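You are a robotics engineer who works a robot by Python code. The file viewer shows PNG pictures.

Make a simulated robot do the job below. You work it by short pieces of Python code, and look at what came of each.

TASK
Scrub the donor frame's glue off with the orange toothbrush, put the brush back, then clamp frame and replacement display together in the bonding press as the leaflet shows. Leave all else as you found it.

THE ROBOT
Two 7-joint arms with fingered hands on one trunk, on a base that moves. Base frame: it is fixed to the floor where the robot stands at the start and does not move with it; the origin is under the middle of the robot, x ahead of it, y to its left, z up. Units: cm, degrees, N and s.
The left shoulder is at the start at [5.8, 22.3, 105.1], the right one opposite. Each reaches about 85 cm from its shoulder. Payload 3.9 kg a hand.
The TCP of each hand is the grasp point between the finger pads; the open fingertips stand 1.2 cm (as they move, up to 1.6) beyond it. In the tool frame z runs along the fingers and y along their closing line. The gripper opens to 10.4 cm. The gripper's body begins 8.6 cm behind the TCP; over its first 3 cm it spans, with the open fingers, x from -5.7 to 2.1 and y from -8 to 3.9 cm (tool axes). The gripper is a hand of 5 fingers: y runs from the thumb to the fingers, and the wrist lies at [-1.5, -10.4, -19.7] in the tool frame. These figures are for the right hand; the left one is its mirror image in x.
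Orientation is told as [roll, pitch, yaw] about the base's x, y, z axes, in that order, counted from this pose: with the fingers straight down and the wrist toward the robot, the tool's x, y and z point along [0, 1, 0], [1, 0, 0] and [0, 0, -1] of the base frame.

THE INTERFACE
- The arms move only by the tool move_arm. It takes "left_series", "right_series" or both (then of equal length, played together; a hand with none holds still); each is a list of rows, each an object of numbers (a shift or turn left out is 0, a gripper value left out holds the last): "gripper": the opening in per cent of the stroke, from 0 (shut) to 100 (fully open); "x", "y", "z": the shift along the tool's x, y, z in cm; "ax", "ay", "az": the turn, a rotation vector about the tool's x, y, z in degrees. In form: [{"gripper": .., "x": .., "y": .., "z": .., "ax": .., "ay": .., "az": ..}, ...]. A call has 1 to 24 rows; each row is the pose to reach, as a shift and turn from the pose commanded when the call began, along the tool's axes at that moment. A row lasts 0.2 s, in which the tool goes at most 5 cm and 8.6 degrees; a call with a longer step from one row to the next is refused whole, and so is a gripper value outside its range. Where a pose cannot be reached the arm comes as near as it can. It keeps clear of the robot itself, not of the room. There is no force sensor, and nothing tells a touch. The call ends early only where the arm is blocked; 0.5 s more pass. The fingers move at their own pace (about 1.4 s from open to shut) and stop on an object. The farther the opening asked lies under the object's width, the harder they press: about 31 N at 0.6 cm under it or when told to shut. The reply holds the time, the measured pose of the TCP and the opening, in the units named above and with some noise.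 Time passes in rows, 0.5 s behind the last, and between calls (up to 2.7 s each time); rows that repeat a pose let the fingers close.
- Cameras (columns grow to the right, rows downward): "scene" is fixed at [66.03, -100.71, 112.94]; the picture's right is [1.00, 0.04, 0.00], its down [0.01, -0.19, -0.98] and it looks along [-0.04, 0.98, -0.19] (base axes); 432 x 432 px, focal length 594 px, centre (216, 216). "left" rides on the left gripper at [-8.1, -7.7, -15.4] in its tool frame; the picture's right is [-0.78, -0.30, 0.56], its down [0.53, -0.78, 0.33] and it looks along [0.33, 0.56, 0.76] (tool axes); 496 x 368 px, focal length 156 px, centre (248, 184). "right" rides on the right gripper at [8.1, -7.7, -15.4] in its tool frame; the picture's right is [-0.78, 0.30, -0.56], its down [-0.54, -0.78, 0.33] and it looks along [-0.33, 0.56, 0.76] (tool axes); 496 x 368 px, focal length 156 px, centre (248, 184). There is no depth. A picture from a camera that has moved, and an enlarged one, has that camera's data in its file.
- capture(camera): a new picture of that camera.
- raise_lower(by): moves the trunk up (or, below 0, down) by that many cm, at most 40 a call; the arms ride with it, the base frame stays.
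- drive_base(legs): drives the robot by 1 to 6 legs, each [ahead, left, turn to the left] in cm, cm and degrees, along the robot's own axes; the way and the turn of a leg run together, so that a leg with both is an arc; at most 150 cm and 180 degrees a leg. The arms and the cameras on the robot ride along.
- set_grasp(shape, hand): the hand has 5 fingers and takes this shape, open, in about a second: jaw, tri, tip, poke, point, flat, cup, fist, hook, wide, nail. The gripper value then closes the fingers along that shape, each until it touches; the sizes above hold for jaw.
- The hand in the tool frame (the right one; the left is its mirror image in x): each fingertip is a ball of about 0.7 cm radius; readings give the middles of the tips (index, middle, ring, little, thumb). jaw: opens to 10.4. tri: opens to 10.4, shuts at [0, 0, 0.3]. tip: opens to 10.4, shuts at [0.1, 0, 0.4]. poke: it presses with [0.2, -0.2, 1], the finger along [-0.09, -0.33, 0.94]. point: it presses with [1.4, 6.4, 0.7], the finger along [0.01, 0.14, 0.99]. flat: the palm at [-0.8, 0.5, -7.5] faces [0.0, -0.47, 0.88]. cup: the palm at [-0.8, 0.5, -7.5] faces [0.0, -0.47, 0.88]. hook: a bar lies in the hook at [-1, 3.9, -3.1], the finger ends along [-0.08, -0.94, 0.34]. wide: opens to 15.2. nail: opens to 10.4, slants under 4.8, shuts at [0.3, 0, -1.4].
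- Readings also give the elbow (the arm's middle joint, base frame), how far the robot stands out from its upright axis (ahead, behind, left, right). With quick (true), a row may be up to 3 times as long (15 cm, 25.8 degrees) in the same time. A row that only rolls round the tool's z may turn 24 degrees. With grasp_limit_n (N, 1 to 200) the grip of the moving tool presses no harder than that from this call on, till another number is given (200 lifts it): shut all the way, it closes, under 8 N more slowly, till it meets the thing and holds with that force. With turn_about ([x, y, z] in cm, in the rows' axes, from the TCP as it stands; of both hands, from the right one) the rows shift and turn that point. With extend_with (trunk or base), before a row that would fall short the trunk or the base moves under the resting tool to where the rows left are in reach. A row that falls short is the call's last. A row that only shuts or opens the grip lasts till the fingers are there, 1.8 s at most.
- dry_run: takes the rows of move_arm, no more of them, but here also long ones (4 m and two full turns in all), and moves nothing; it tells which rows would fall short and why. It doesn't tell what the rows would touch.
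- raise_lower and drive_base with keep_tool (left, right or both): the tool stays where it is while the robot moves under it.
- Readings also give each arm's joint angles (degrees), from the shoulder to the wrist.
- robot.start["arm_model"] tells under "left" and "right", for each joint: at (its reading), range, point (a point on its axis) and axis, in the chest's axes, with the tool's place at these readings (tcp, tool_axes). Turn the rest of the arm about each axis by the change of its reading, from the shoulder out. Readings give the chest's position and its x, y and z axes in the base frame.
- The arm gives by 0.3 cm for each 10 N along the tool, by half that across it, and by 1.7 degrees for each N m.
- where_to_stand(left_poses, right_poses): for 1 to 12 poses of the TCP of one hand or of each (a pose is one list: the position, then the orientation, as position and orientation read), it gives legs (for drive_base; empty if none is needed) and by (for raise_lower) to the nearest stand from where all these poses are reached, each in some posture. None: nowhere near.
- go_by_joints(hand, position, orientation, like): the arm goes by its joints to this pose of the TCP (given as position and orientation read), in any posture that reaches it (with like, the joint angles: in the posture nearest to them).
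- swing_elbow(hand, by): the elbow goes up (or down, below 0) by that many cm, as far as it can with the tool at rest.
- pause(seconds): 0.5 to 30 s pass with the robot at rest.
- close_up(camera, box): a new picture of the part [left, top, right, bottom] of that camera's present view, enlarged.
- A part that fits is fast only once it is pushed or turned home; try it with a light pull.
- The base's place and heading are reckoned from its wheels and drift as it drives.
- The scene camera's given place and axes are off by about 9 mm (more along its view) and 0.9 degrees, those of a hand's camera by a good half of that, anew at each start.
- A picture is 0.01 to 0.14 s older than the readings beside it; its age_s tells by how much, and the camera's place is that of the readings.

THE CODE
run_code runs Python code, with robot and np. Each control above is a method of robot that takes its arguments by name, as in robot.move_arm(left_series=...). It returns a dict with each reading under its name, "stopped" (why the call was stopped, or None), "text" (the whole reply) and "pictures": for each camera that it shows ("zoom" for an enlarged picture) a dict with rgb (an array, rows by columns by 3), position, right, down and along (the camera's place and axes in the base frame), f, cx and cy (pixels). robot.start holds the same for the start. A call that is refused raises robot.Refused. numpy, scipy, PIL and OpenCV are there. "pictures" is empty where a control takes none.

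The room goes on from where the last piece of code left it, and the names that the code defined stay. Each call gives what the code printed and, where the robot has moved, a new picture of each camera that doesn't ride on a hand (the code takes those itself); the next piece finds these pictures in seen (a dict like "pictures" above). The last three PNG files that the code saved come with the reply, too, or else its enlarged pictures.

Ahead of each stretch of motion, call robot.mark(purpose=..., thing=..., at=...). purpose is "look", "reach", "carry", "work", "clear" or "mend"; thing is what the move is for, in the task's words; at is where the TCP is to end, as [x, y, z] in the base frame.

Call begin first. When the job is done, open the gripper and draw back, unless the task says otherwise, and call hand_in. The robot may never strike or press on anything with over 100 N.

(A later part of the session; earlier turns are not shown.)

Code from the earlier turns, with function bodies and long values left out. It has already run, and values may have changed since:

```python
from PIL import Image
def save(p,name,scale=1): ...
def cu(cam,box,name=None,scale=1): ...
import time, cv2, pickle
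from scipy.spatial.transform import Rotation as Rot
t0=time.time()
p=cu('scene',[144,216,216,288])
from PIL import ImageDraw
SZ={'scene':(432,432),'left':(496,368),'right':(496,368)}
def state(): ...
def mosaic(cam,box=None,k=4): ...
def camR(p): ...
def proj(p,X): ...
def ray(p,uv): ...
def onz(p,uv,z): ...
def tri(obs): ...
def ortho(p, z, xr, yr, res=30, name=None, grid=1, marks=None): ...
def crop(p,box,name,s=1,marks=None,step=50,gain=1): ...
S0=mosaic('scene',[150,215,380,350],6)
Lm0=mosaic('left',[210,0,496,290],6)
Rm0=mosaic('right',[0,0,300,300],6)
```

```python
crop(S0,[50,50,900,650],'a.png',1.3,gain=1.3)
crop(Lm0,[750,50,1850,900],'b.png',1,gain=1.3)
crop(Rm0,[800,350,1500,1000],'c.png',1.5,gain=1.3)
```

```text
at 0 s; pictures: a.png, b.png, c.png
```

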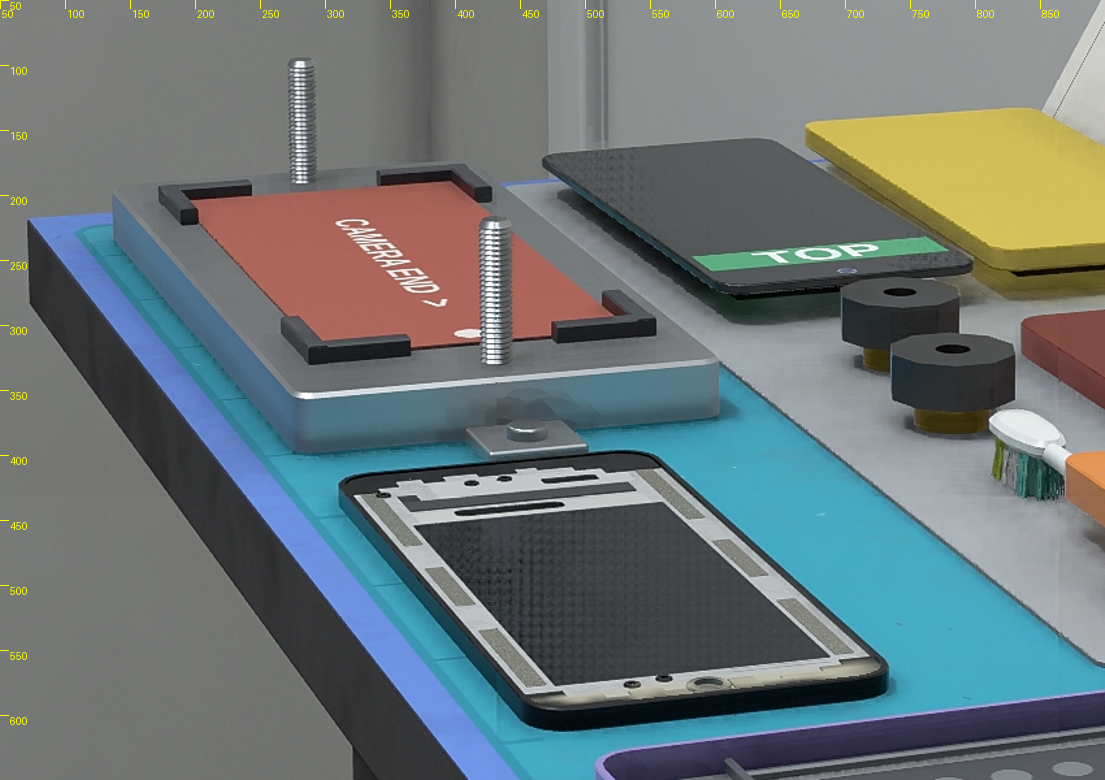

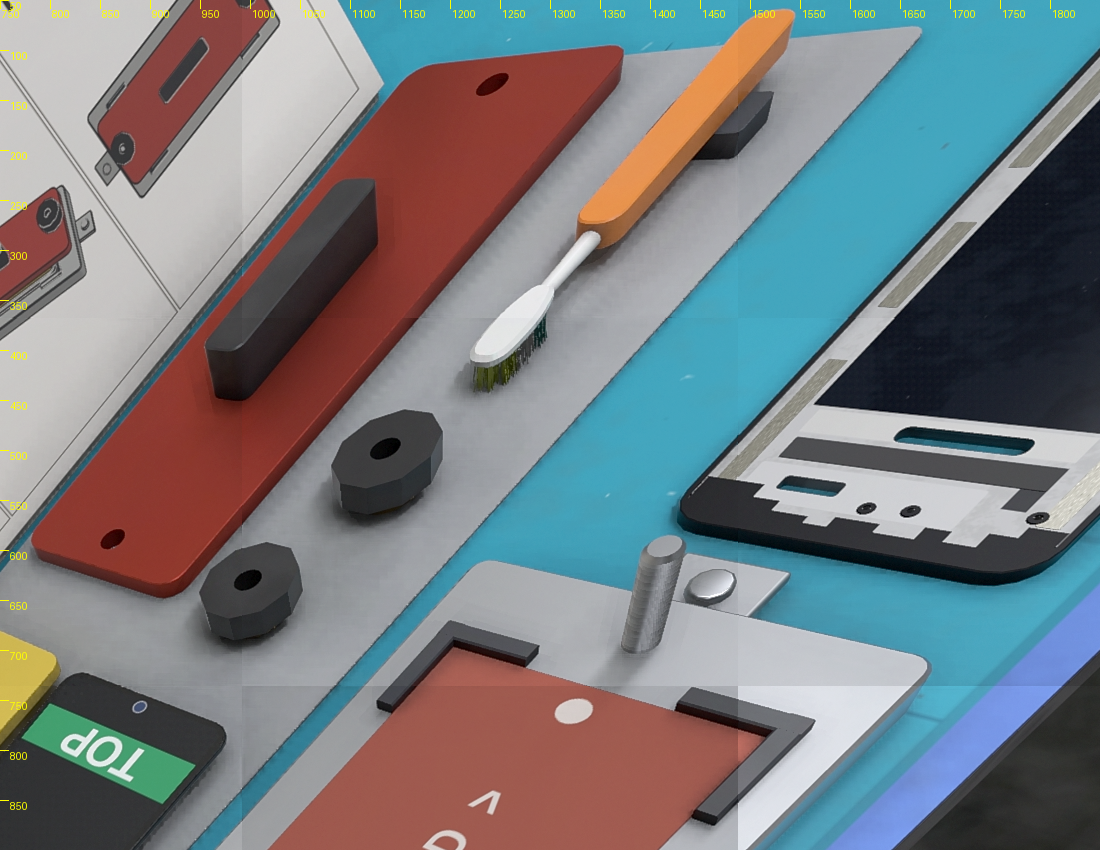

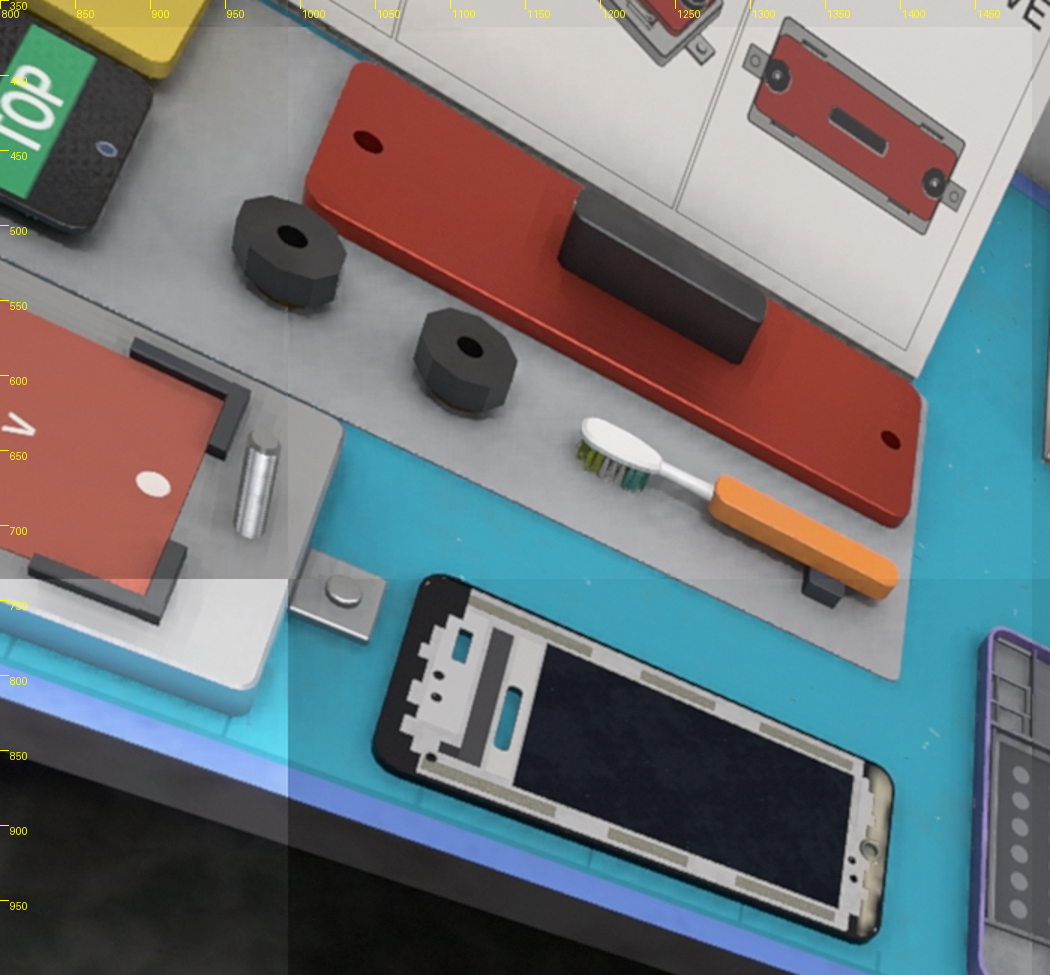

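```python
crop(S0,[800,100,1500,600],'a.png',1.5,gain=1.3)
crop(Lm0,[420,640,1420,1560],'b.png',1.1,gain=1.3)
crop(Rm0,[0,0,950,620],'c.png',1.2,gain=1.3)
```

```text
at 0 s; pictures: a.png, b.png, c.png
```

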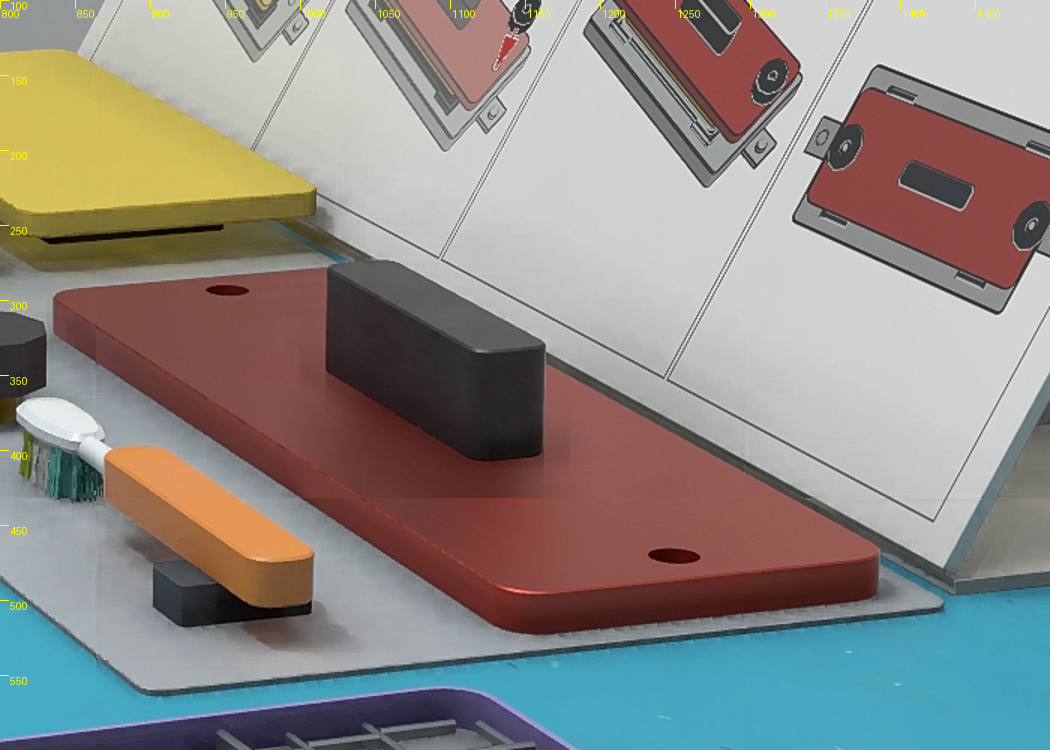

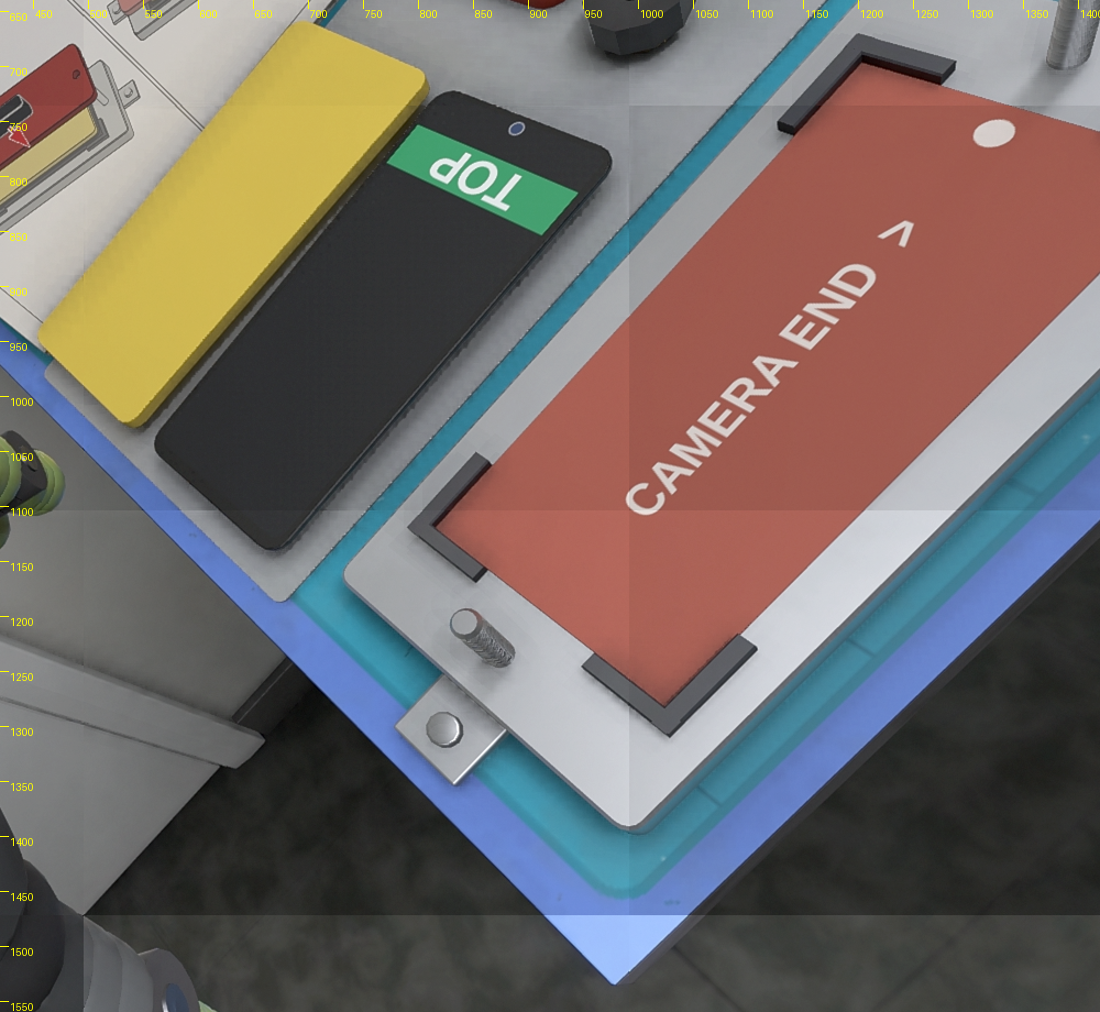

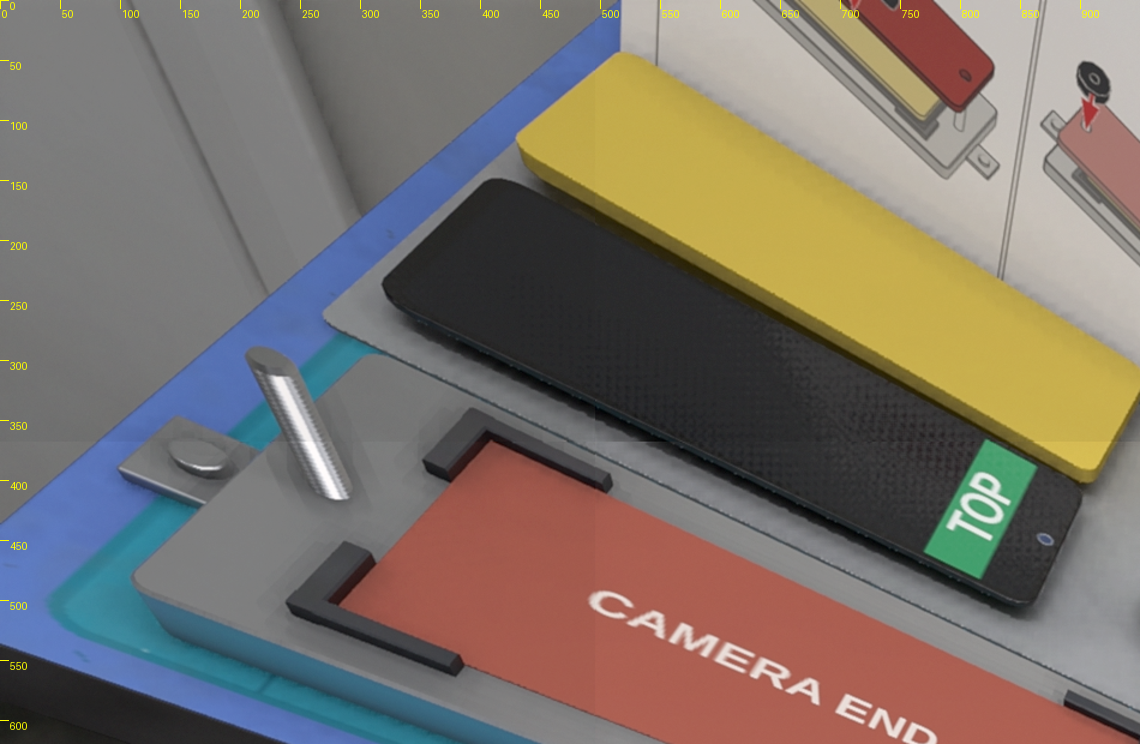

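```python
from scipy.optimize import least_squares
def cc(box,s,d): return {k:(box[0]+v[0]/s,box[1]+v[1]/s) for k,v in d.items()}
oS={**cc([50,50],1.3,dict(stud1=(301,61),stud2=(496,219),dot=(468,333.5),bolt2=(527,427),nut1=(899.5,292),nut2=(952.5,349),dcam=(847,271),fa=(471,483),fb=(504,479),fc=(383,495),fd=(632,684),fe=(664,678),fcam=(708,683),tc=(28,220),g1=(707,270),g2=(692,255),g3=(937,237),g4=(950,250),s1=(820,514),s2=(735,467))),
    **cc([800,100],1.5,dict(ph1=(227.5,290),ph2=(674,555.5)))}
oL={**cc([750,50],1,dict(ph1=(112.5,539),ph2=(492,84.5),nut1=(247.5,580),nut2=(385.5,448.5),stud2=(666,547),bolt2=(712,584),dot=(574,711),dcam=(139.5,707),fb=(866,508.5),fa=(910.5,511),fc=(1038,518),s1=(687,377),s2=(610,494))),
    **cc([420,640],1.1,dict(stud1=(465,624),bolt1=(443,729),tc=(615,985),g4=(417,125),g1=(578,193),g2=(542,235),g3=(386,164)))}
oR={**cc([800,350],1.5,dict(dcam=(106,149),nut1=(292,236.5),nut2=(469.5,347),ph1=(368,142),ph2=(890.5,440),dot=(153.5,484),stud2=(265,439),bolt2=(345,588),fb=(438.5,675),fa=(436,697),fc=(431,757),fe=(852,860.5),fd=(853.5,878),fcam=(869,849),s1=(588,581))),
    **cc([0,0],1.2,dict(stud1=(268,359),bolt1=(198,452),g3=(986,439),g4=(1037,461),g1=(981,578),g2=(925,551)))}
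VIEWS=[(S0,oS),(Lm0,oL),(Rm0,oR)]
def names(V):
    from collections import Counter
    c=Counter(k for p,o in V for k in o); return [k for k in c if c[k]>1]
for k in names(VIEWS):
    X,e=tri([(p,o[k]) for p,o in VIEWS if k in o]); print(k,X.round(2),e)
CAL={c:np.zeros(6) for c in SZ}
def corr(p,d=None,extra=None):
    d=CAL[p['cam']] if d is None else d
    R=camR(p); q=dict(p); pos=p['position']+R@d[:3]; R=R@Rot.from_rotvec(np.radians(d[3:])).as_matrix()
    if extra is not None:
        pos=pos+extra[:3]; R=Rot.from_rotvec(np.radians(extra[3:])).as_matrix()@R
    q['position']=pos; q['right'],q['down'],q['along']=R.T; return q
def bundle(V,extra_res=None,verbose=True):
    N=names(V); X0=np.array([tri([(corr(p),o[k]) for p,o in V if k in o])[0] for k in N])
    cams=['scene','left','right']; nv=len(V)
    def unpack(x): return {c:x[6*i:6*i+6] for i,c in enumerate(cams)},x[18:18+6*nv].reshape(-1,6),dict(zip(N,x[18+6*nv:].reshape(-1,3)))
    def f(x):
        C,E,P=unpack(x); r=[]
        for (p,o),e in zip(V,E):
            q=corr(p,C[p['cam']],e); ks=[k for k in o if k in P]
            r.append(((proj(q,np.array([P[k] for k in ks]))-np.array([o[k] for k in ks]))/1.0).ravel())
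            r.append(e/np.array([.04]*3+[.08]*3) if p['cam']!='scene' else e/.002)
        r.append(C['scene']/np.array([.5,.5,.9,.55,.55,.55]))
        for c in cams[1:]: r.append(C[c]/np.array([.3,.3,.4,.3,.3,.3]))
        if extra_res: r.append(np.array(extra_res(P)))
        return np.concatenate(r)
    s=least_squares(f,np.concatenate([CAL[c] for c in cams]+[np.zeros(6*nv),X0.ravel()]),loss='soft_l1',f_scale=2)
    C,E,P=unpack(s.x)
    cov=np.linalg.inv(s.jac.T@s.jac); sd=np.sqrt(np.diag(cov)); Cs,Es,Ps=unpack(sd)
    if verbose:
        for c in cams: print(c,C[c].round(2),Cs[c].round(2))
        for k in N: print(k,P[k].round(2),Ps[k].round(2),[float(np.linalg.norm(proj(corr(p,C[p['cam']],e),P[k])-o[k]).round(1)) for (p,o),e in zip(V,E) if k in o])
    return C,E,P
def flat(P):
    g=[('stud1','stud2'),('nut1','nut2'),('ph1','ph2'),('bolt1','bolt2'),('fa','fd'),('fc','fb'),('g1','g4'),('s1','s2')]
    return [(P[a][2]-P[b][2])/.03 for a,b in g if a in P and b in P]
C,E,P=bundle(VIEWS,flat); CAL.update(C)
```

```text
stud1 [55.35 25.07 86.07] [0.49, 0.18, 0.65]
stud2 [61.65  6.08 86.24] [0.4, 0.27, 0.64]
dot [60.9   8.31 82.81] [0.43, 0.2, 0.61]
bolt2 [62.51  3.49 81.87] [0.4, 0.26, 0.64]
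nut1 [71.44 10.95 83.28] [0.4, 0.31, 0.69]
nut2 [72.47  5.53 83.32] [0.38, 0.34, 0.7]
dcam [70.28 15.86 82.53] [0.4, 0.28, 0.68]
fa [61.37 -0.22 81.6 ] [0.37, 0.26, 0.58]
fb [62.11  0.13 81.6 ] [0.37, 0.26, 0.59]
fc [59.45 -1.19 81.58] [0.36, 0.25, 0.56]
fd [ 65.23 -14.18  82.02] [0.43, 0.43]
fe [ 65.85 -13.83  82.02] [0.42, 0.42]
fcam [ 66.71 -14.16  82.06] [0.43, 0.43]
tc [47.16 26.93 80.53] [0.1, 0.1]
g1 [66.73 15.82 82.56] [0.48, 0.26, 0.71]
g2 [66.26 17.36 82.52] [0.4, 0.28, 0.67]
g3 [72.67 19.6  82.43] [0.28, 0.4, 0.66]
g4 [73.06 18.04 82.61] [0.45, 0.36, 0.8]
s1 [69.24 -1.29 81.34] [0.38, 0.34, 0.67]
s2 [67.08  2.46 81.06] [0.05, 0.05]
ph1 [78.31 12.38 82.32] [0.37, 0.37, 0.72]
ph2 [84.53 -6.57 82.5 ] [0.32, 0.46, 0.73]
bolt1 [54.3  27.14 82.94] [0.23, 0.23]
scene [ 0.22  0.33  0.08  0.57 -0.09  0.57] [0.38 0.35 0.77 0.1  0.18 0.21]
left [-0.25 -0.28 -0.82 -0.06 -0.21  0.26] [0.28 0.26 0.33 0.19 0.21 0.17]
right [-0.34  0.21  0.28 -0.08 -0.31  0.03] [0.27 0.24 0.3  0.21 0.17 0.18]
stud1 [55.09 24.9  86.73] [0.31 0.32 0.36] [0.6, 0.3, 0.6]
stud2 [61.31  6.01 86.76] [0.31 0.26 0.36] [1.2, 0.9, 0.8]
dot [60.56  8.26 83.39] [0.31 0.27 0.38] [1.0, 0.7, 0.0]
bolt2 [62.14  3.5  82.42] [0.31 0.26 0.38] [0.6, 0.2, 0.8]
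nut1 [71.11 10.9  83.75] [0.35 0.28 0.38] [0.2, 0.4, 0.2]
nut2 [72.12  5.52 83.75] [0.35 0.27 0.38] [0.0, 0.1, 0.2]
dcam [69.96 15.79 83.04] [0.36 0.29 0.39] [0.0, 0.5, 0.6]
fa [61.   -0.17 82.16] [0.31 0.26 0.38] [0.2, 0.0, 0.2]
fb [61.74  0.18 82.15] [0.31 0.26 0.38] [0.2, 0.1, 0.1]
fc [59.08 -1.13 82.16] [0.3  0.26 0.38] [0.2, 0.0, 0.0]
fd [ 64.83 -13.74  82.17] [0.31 0.29 0.38] [0.2, 0.2]
fe [ 65.46 -13.4   82.18] [0.32 0.29 0.38] [0.2, 0.3]
fcam [ 66.32 -13.73  82.2 ] [0.32 0.29 0.38] [0.0, 0.1]
tc [47.07 26.86 81.7 ] [0.3  0.34 0.39] [0.4, 0.2]
g1 [66.42 15.75 83.08] [0.34 0.29 0.39] [2.1, 1.4, 1.5]
g2 [65.95 17.28 83.07] [0.34 0.3  0.39] [0.6, 0.6, 0.5]
g3 [72.35 19.53 82.94] [0.37 0.31 0.4 ] [4.1, 2.0, 1.4]
g4 [72.74 17.98 83.08] [0.37 0.3  0.39] [1.0, 0.7, 2.4]
s1 [68.85 -1.22 81.79] [0.34 0.27 0.39] [0.6, 0.4, 0.6]
s2 [66.96  2.36 81.78] [0.33 0.27 0.39] [0.6, 0.6]
ph1 [77.98 12.34 82.75] [0.39 0.29 0.4 ] [0.1, 0.5, 0.7]
ph2 [84.17 -6.51 82.76] [0.41 0.29 0.4 ] [0.2, 0.4, 0.1]
bolt1 [54.29 27.4  82.43] [0.31 0.34 0.38] [0.5, 0.3]
at 0 s; pictures: none, as the robot has not moved
```

```python
Lc=corr(Lm0,None,E[1]); Rc=corr(Rm0,None,E[2]); Sc=corr(S0)
_=ortho(Lc,82.8,[44,92],[-20,38],18,'a.png',2)
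_=ortho(Rc,82.2,[50,92],[-30,20],20,'b.png',2)
```

```text
at 0 s; pictures: a.png, b.png
```

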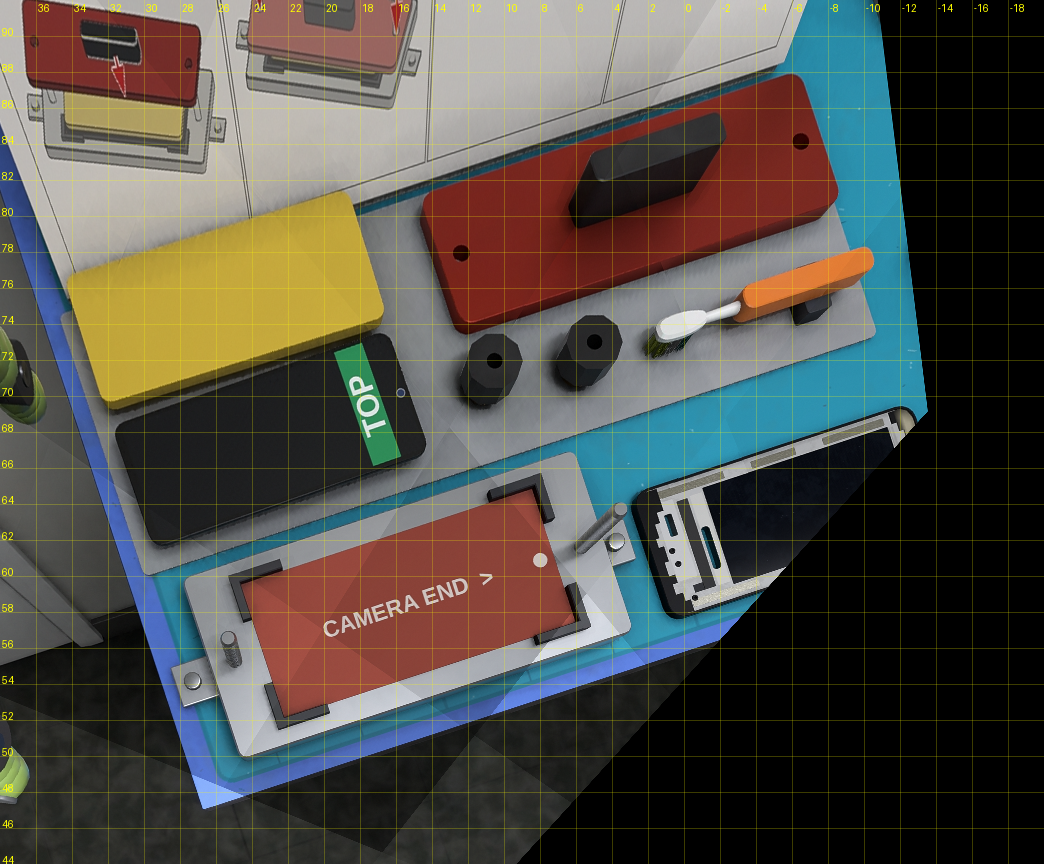

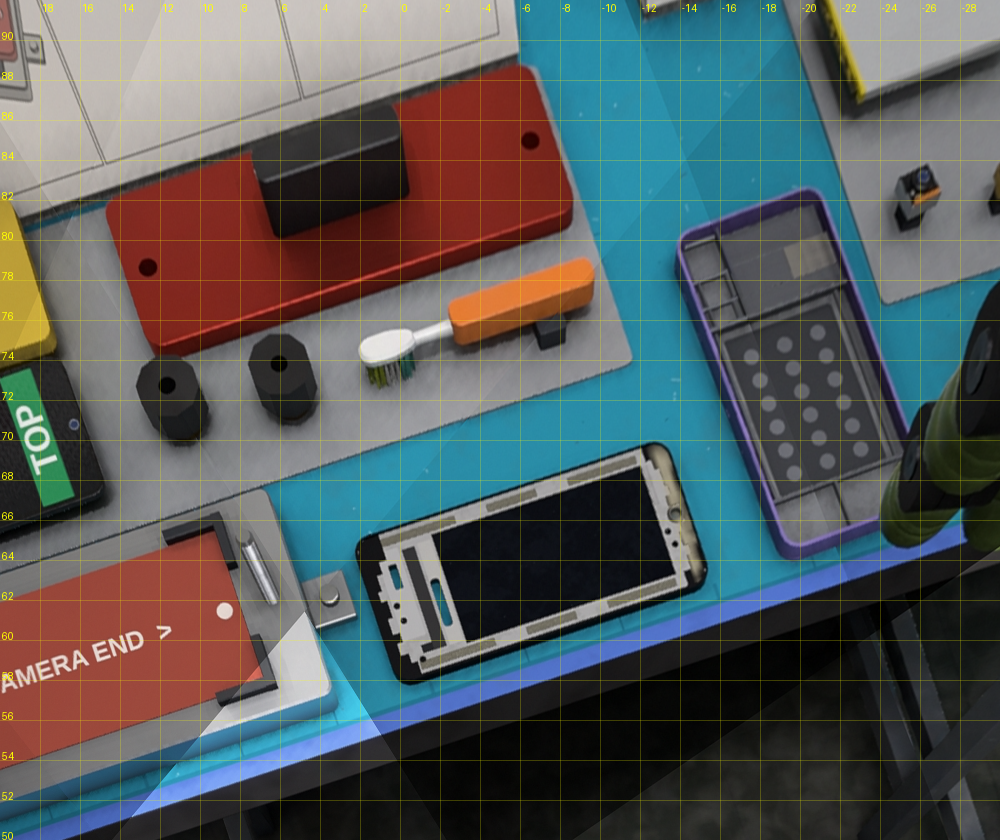

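```python
TH=np.degrees(np.arctan2(P['stud2'][0]-P['stud1'][0],P['stud1'][1]-P['stud2'][1])); O=(P['stud1']+P['stud2'])/2; O[2]=0
print(TH,O,np.linalg.norm(P['stud1']-P['stud2']))
TH=18.2; O=np.array([58.2,15.45,0.])
RT=Rot.from_euler('z',TH,degrees=True).as_matrix()
def T2B(p): return np.asarray(p,float)@RT.T+O
def B2T(p): return (np.asarray(p,float)-O)@RT
def inT(p):
    q=dict(p); q['position']=B2T(p['position'])
    for k in ('right','down','along'): q[k]=np.asarray(p[k])@RT
    return q
for k in P: print(k,B2T(P[k]).round(2))
Lt,Rt,St=inT(Lc),inT(Rc),inT(Sc)
_=ortho(Lt,83.05,[5,26],[-8,14],45,'a.png',1)
_=ortho(Rt,83.05,[5,26],[-8,14],45,'b.png',1)
_=ortho(St,83.05,[5,26],[-8,14],45,'c.png',1)
```

```text
18.2422944750202 [58.20086116 15.45595806  0.        ] 19.88378678335643
stud1 [-0.    9.95 86.73]
stud2 [ 1.000e-02 -9.940e+00  8.676e+01]
dot [-0.   -7.57 83.39]
bolt2 [ 1.000e-02 -1.259e+01  8.242e+01]
nut1 [10.84 -8.36 83.75]
nut2 [ 10.12 -13.78  83.75]
dcam [11.28 -3.35 83.04]
fa [ -2.22 -15.71  82.16]
fb [ -1.41 -15.61  82.15]
fc [ -4.34 -16.02  82.16]
fd [ -2.81 -29.8   82.17]
fe [ -2.12 -29.68  82.18]
fcam [ -1.4  -30.26  82.2 ]
tc [-7.01 14.32 81.7 ]
g1 [ 7.9  -2.28 83.08]
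g2 [ 7.93 -0.69 83.07]
g3 [14.71 -0.54 82.94]
g4 [14.6  -2.14 83.08]
s1 [  4.91 -19.17  81.79]
s2 [  4.23 -15.17  81.78]
ph1 [17.82 -9.13 82.75]
ph2 [ 17.81 -28.98  82.76]
bolt1 [2.000e-02 1.257e+01 8.243e+01]
at 0 s; pictures: a.png, b.png, c.png
```

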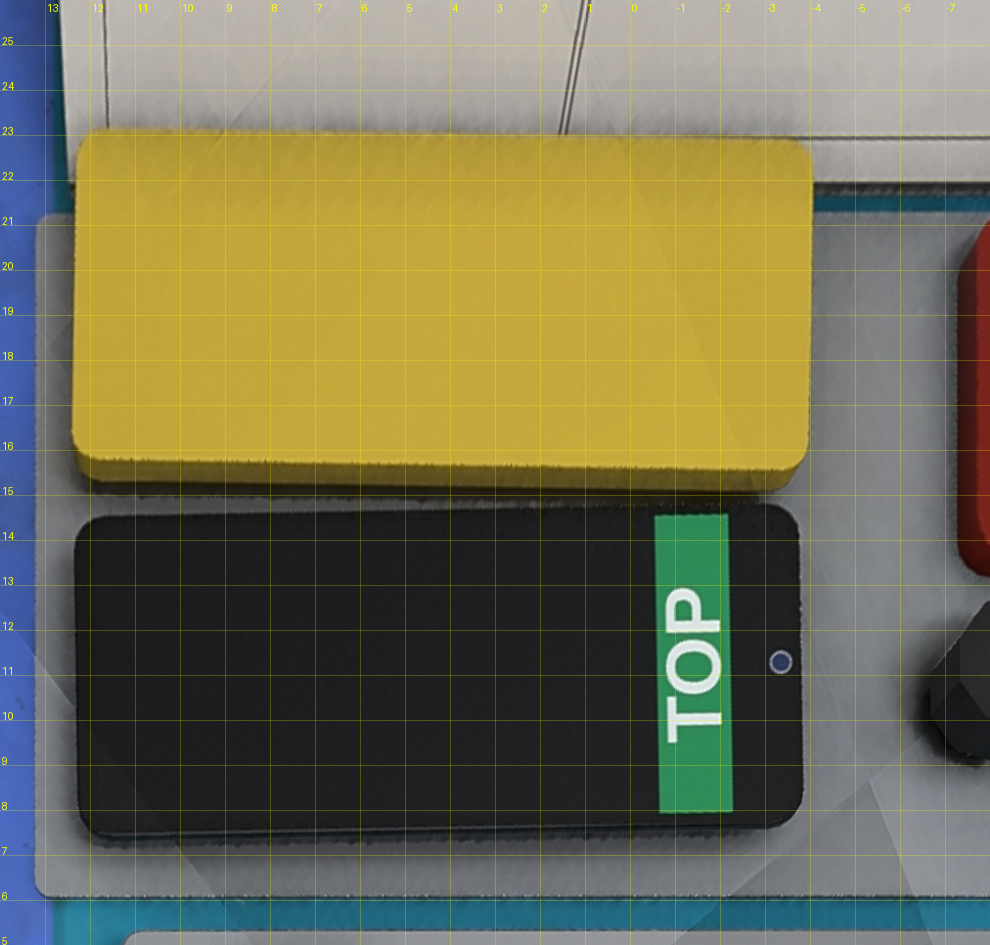

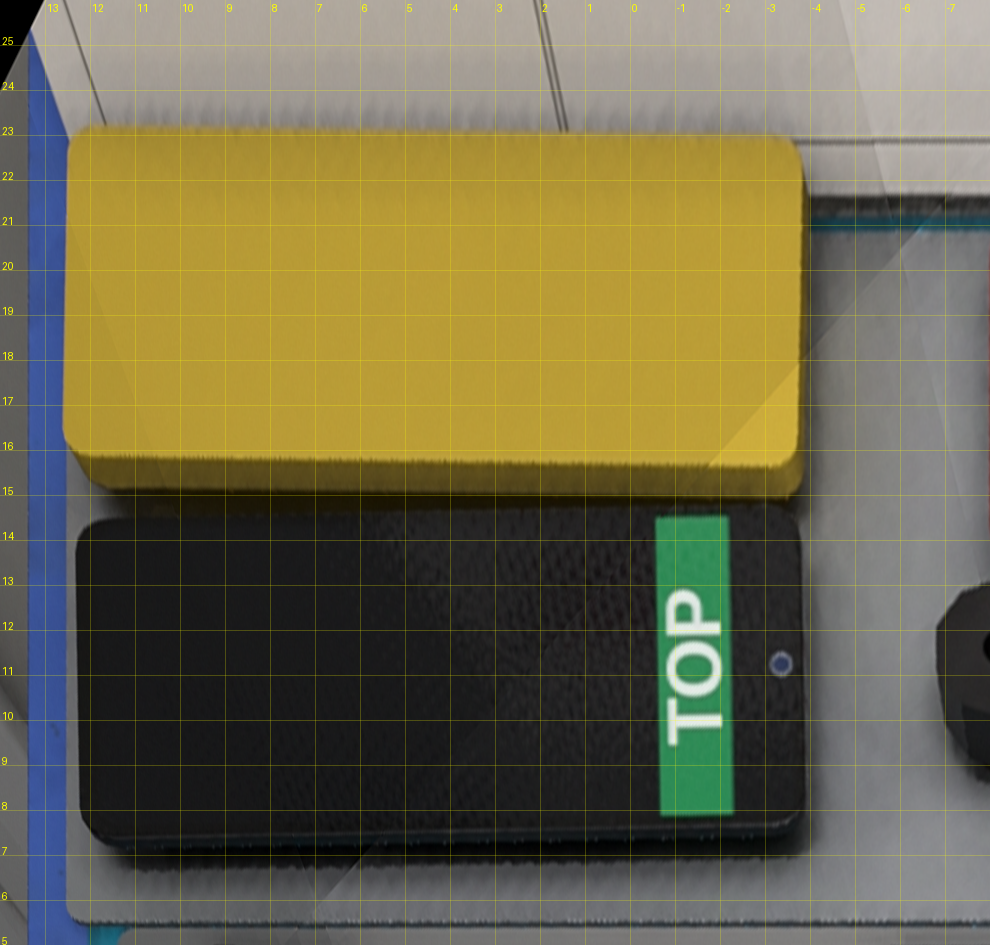

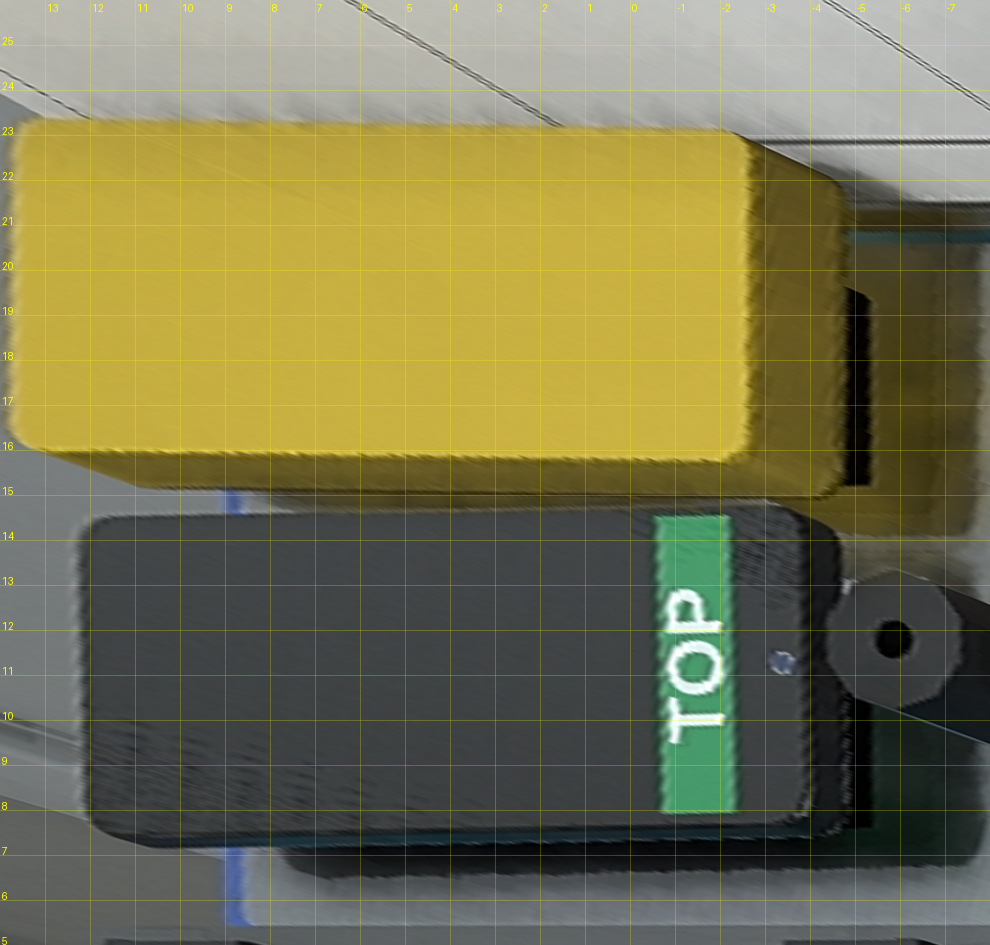

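```python
a=cu('scene',[60,100,132,172],'a.png',2)
b=cu('scene',[150,128,222,200],'b.png',2)
_=ortho(Rt,82.28,[-8,16],[-44,-12],34,'c.png',1)
```

```text
at 0 s; pictures: a.png, b.png, c.png
```

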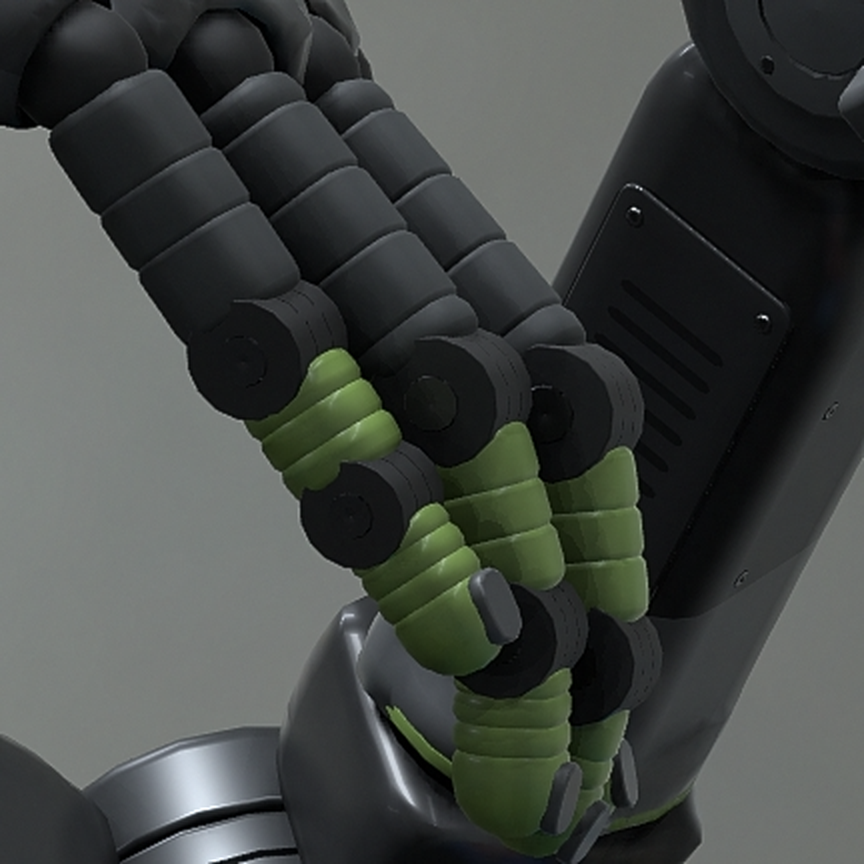

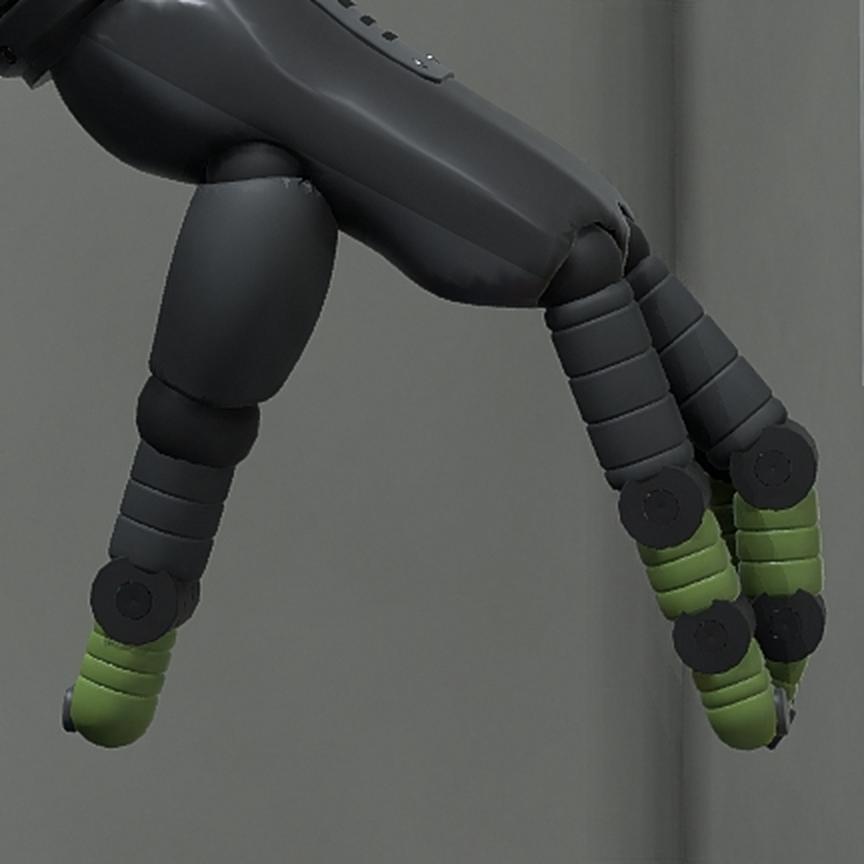

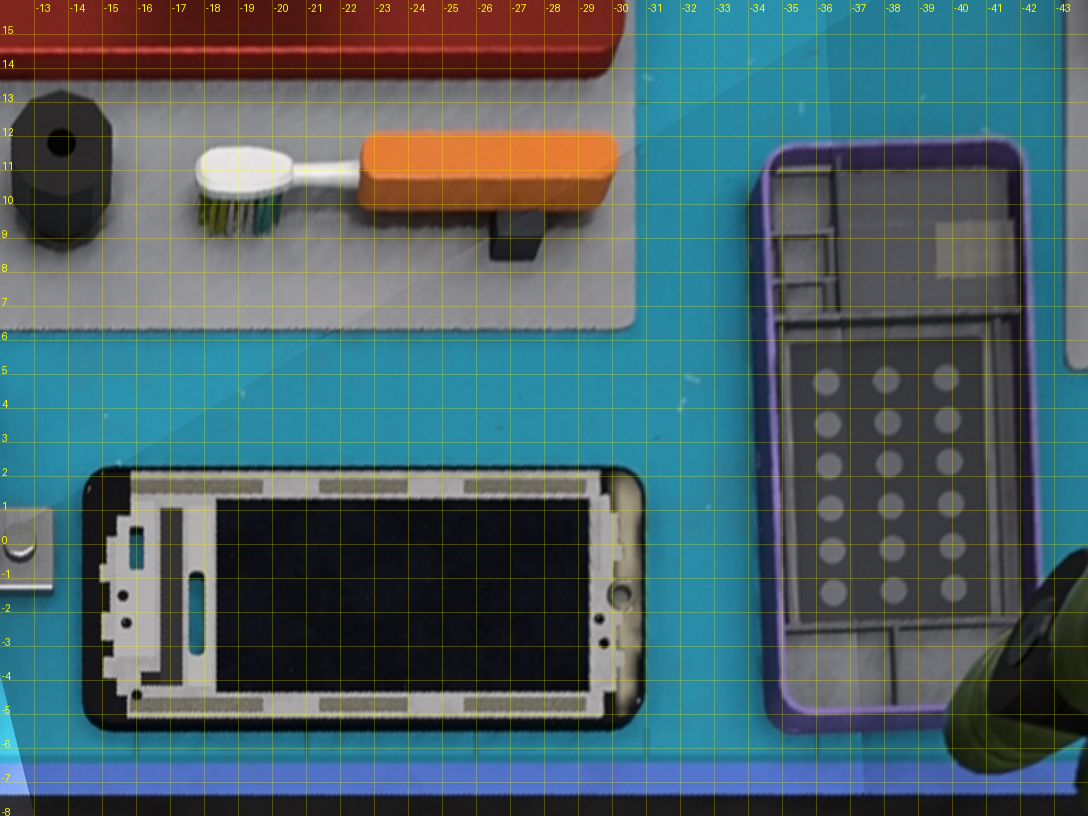

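```python
_=ortho(Lt,83.72,[-7,7],[-13,13],42,'a.png',1)
_=ortho(Lt,83.75,[6,24],[-32,-5],40,'b.png',1)
_=ortho(Rt,83.75,[6,24],[-32,-5],40,'c.png',1)
```

```text
at 0 s; pictures: a.png, b.png, c.png
```

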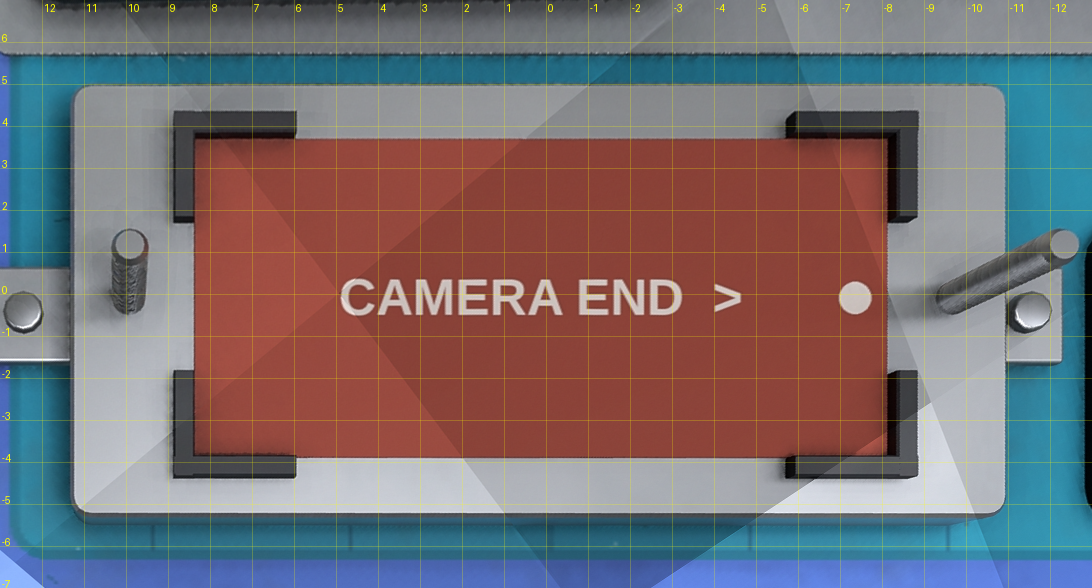

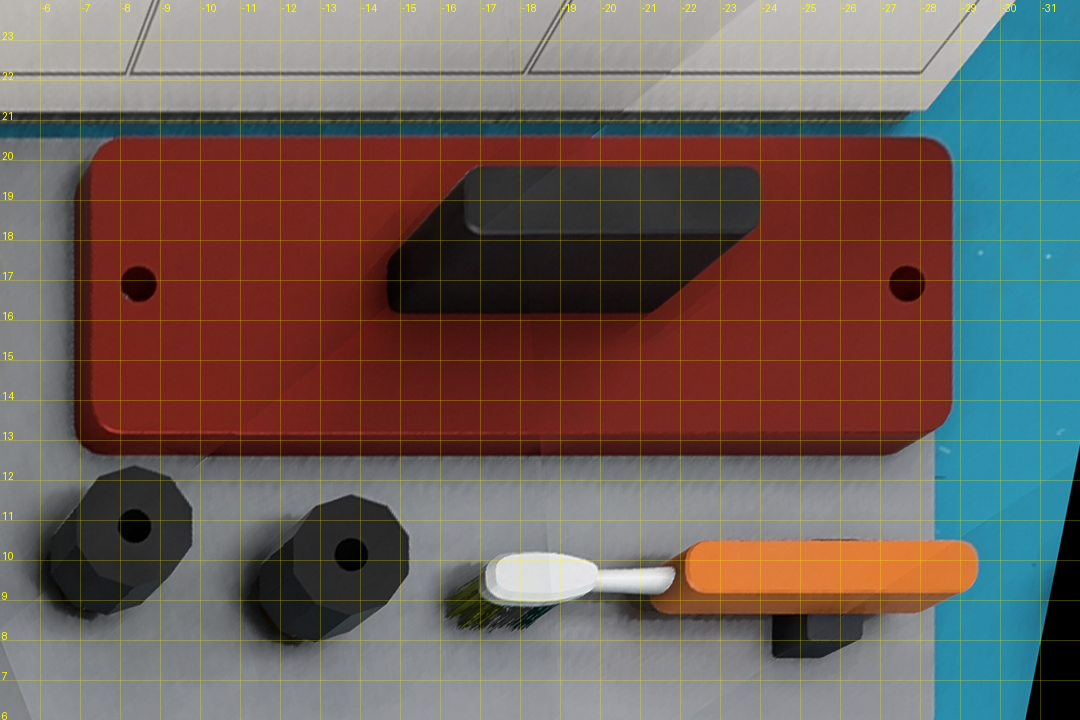

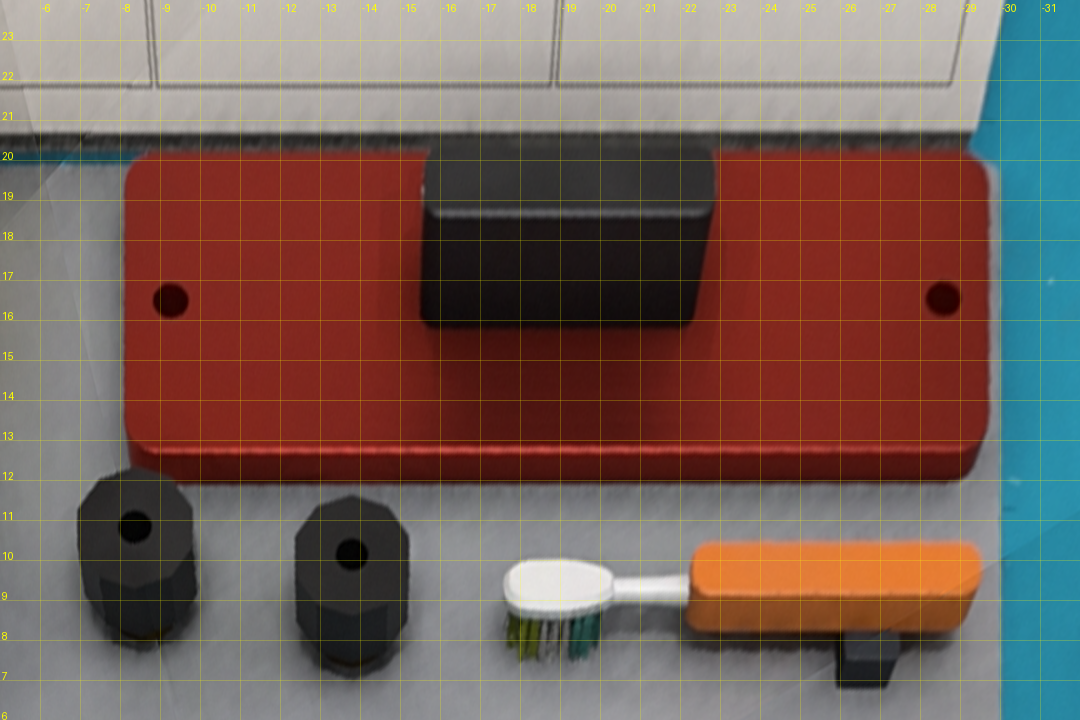

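```python
R0m=np.array([[0,1,0],[1,0,0],[0,0,-1.]]).T
def ori2R(o): return Rot.from_euler('xyz',o,degrees=True).as_matrix()@R0m
def R2ori(R): return Rot.from_matrix(R@R0m.T).as_euler('xyz',degrees=True)
ST=robot.start
def tips(st,h): return np.array(st[h+'_position'])+np.array(st[h+'_fingertips'])@ori2R(st[h+'_orientation']).T
def drawballs(p,pts,box,name,s=1,r=.7,gain=1.3):
    box=[int(b) for b in box]
    I=Image.fromarray(np.clip(255*(p['rgb']/255.)**(1/gain),0,255).astype(np.uint8)).crop(box); I=I.resize((int(I.width*s),int(I.height*s)),Image.BICUBIC); d=ImageDraw.Draw(I)
    for X in pts:
        n=X-p['position']; n/=np.linalg.norm(n); a=np.cross(n,[0.1,0.2,1]); a/=np.linalg.norm(a); b=np.cross(n,a)
        t=np.linspace(0,2*np.pi,40); uv=(proj(p,X+r*(np.outer(np.cos(t),a)+np.outer(np.sin(t),b)))-box[:2])*s
        d.line([tuple(x) for x in uv],fill=(255,0,255))
    I.save(name)
Sh=mosaic('scene',[0,128,216,200],6)
drawballs(corr(Sh),np.vstack([tips(ST,'left'),tips(ST,'right')]),[0,0,1296,432],'a.png',1)
drawballs(Lc,tips(ST,'left'),[200,950,750,1750],'b.png',1)
drawballs(Rc,tips(ST,'right'),[1250,950,1800,1750],'c.png',1)
# leaflet line crossings
for a,b in [((22.15,-8.2),(21.85,-8.8)),((22.15,-18.15),(21.85,-18.8)),((22.15,-28.0),(21.85,-28.8))]:
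    print(tri([(Lt,proj(Lt,[a[0],a[1],83.75])),(Rt,proj(Rt,[b[0],b[1],83.75]))]))
```

```text
(array([23.00829375, -8.69803169, 82.96761022]), [0.01, 0.01])
(array([ 23.00423281, -18.91547861,  82.97083265]), [0.01, 0.01])
(array([ 23.11780318, -29.16489021,  82.88153819]), [0.0, 0.0])
at 0 s; pictures: a.png, b.png, c.png
```

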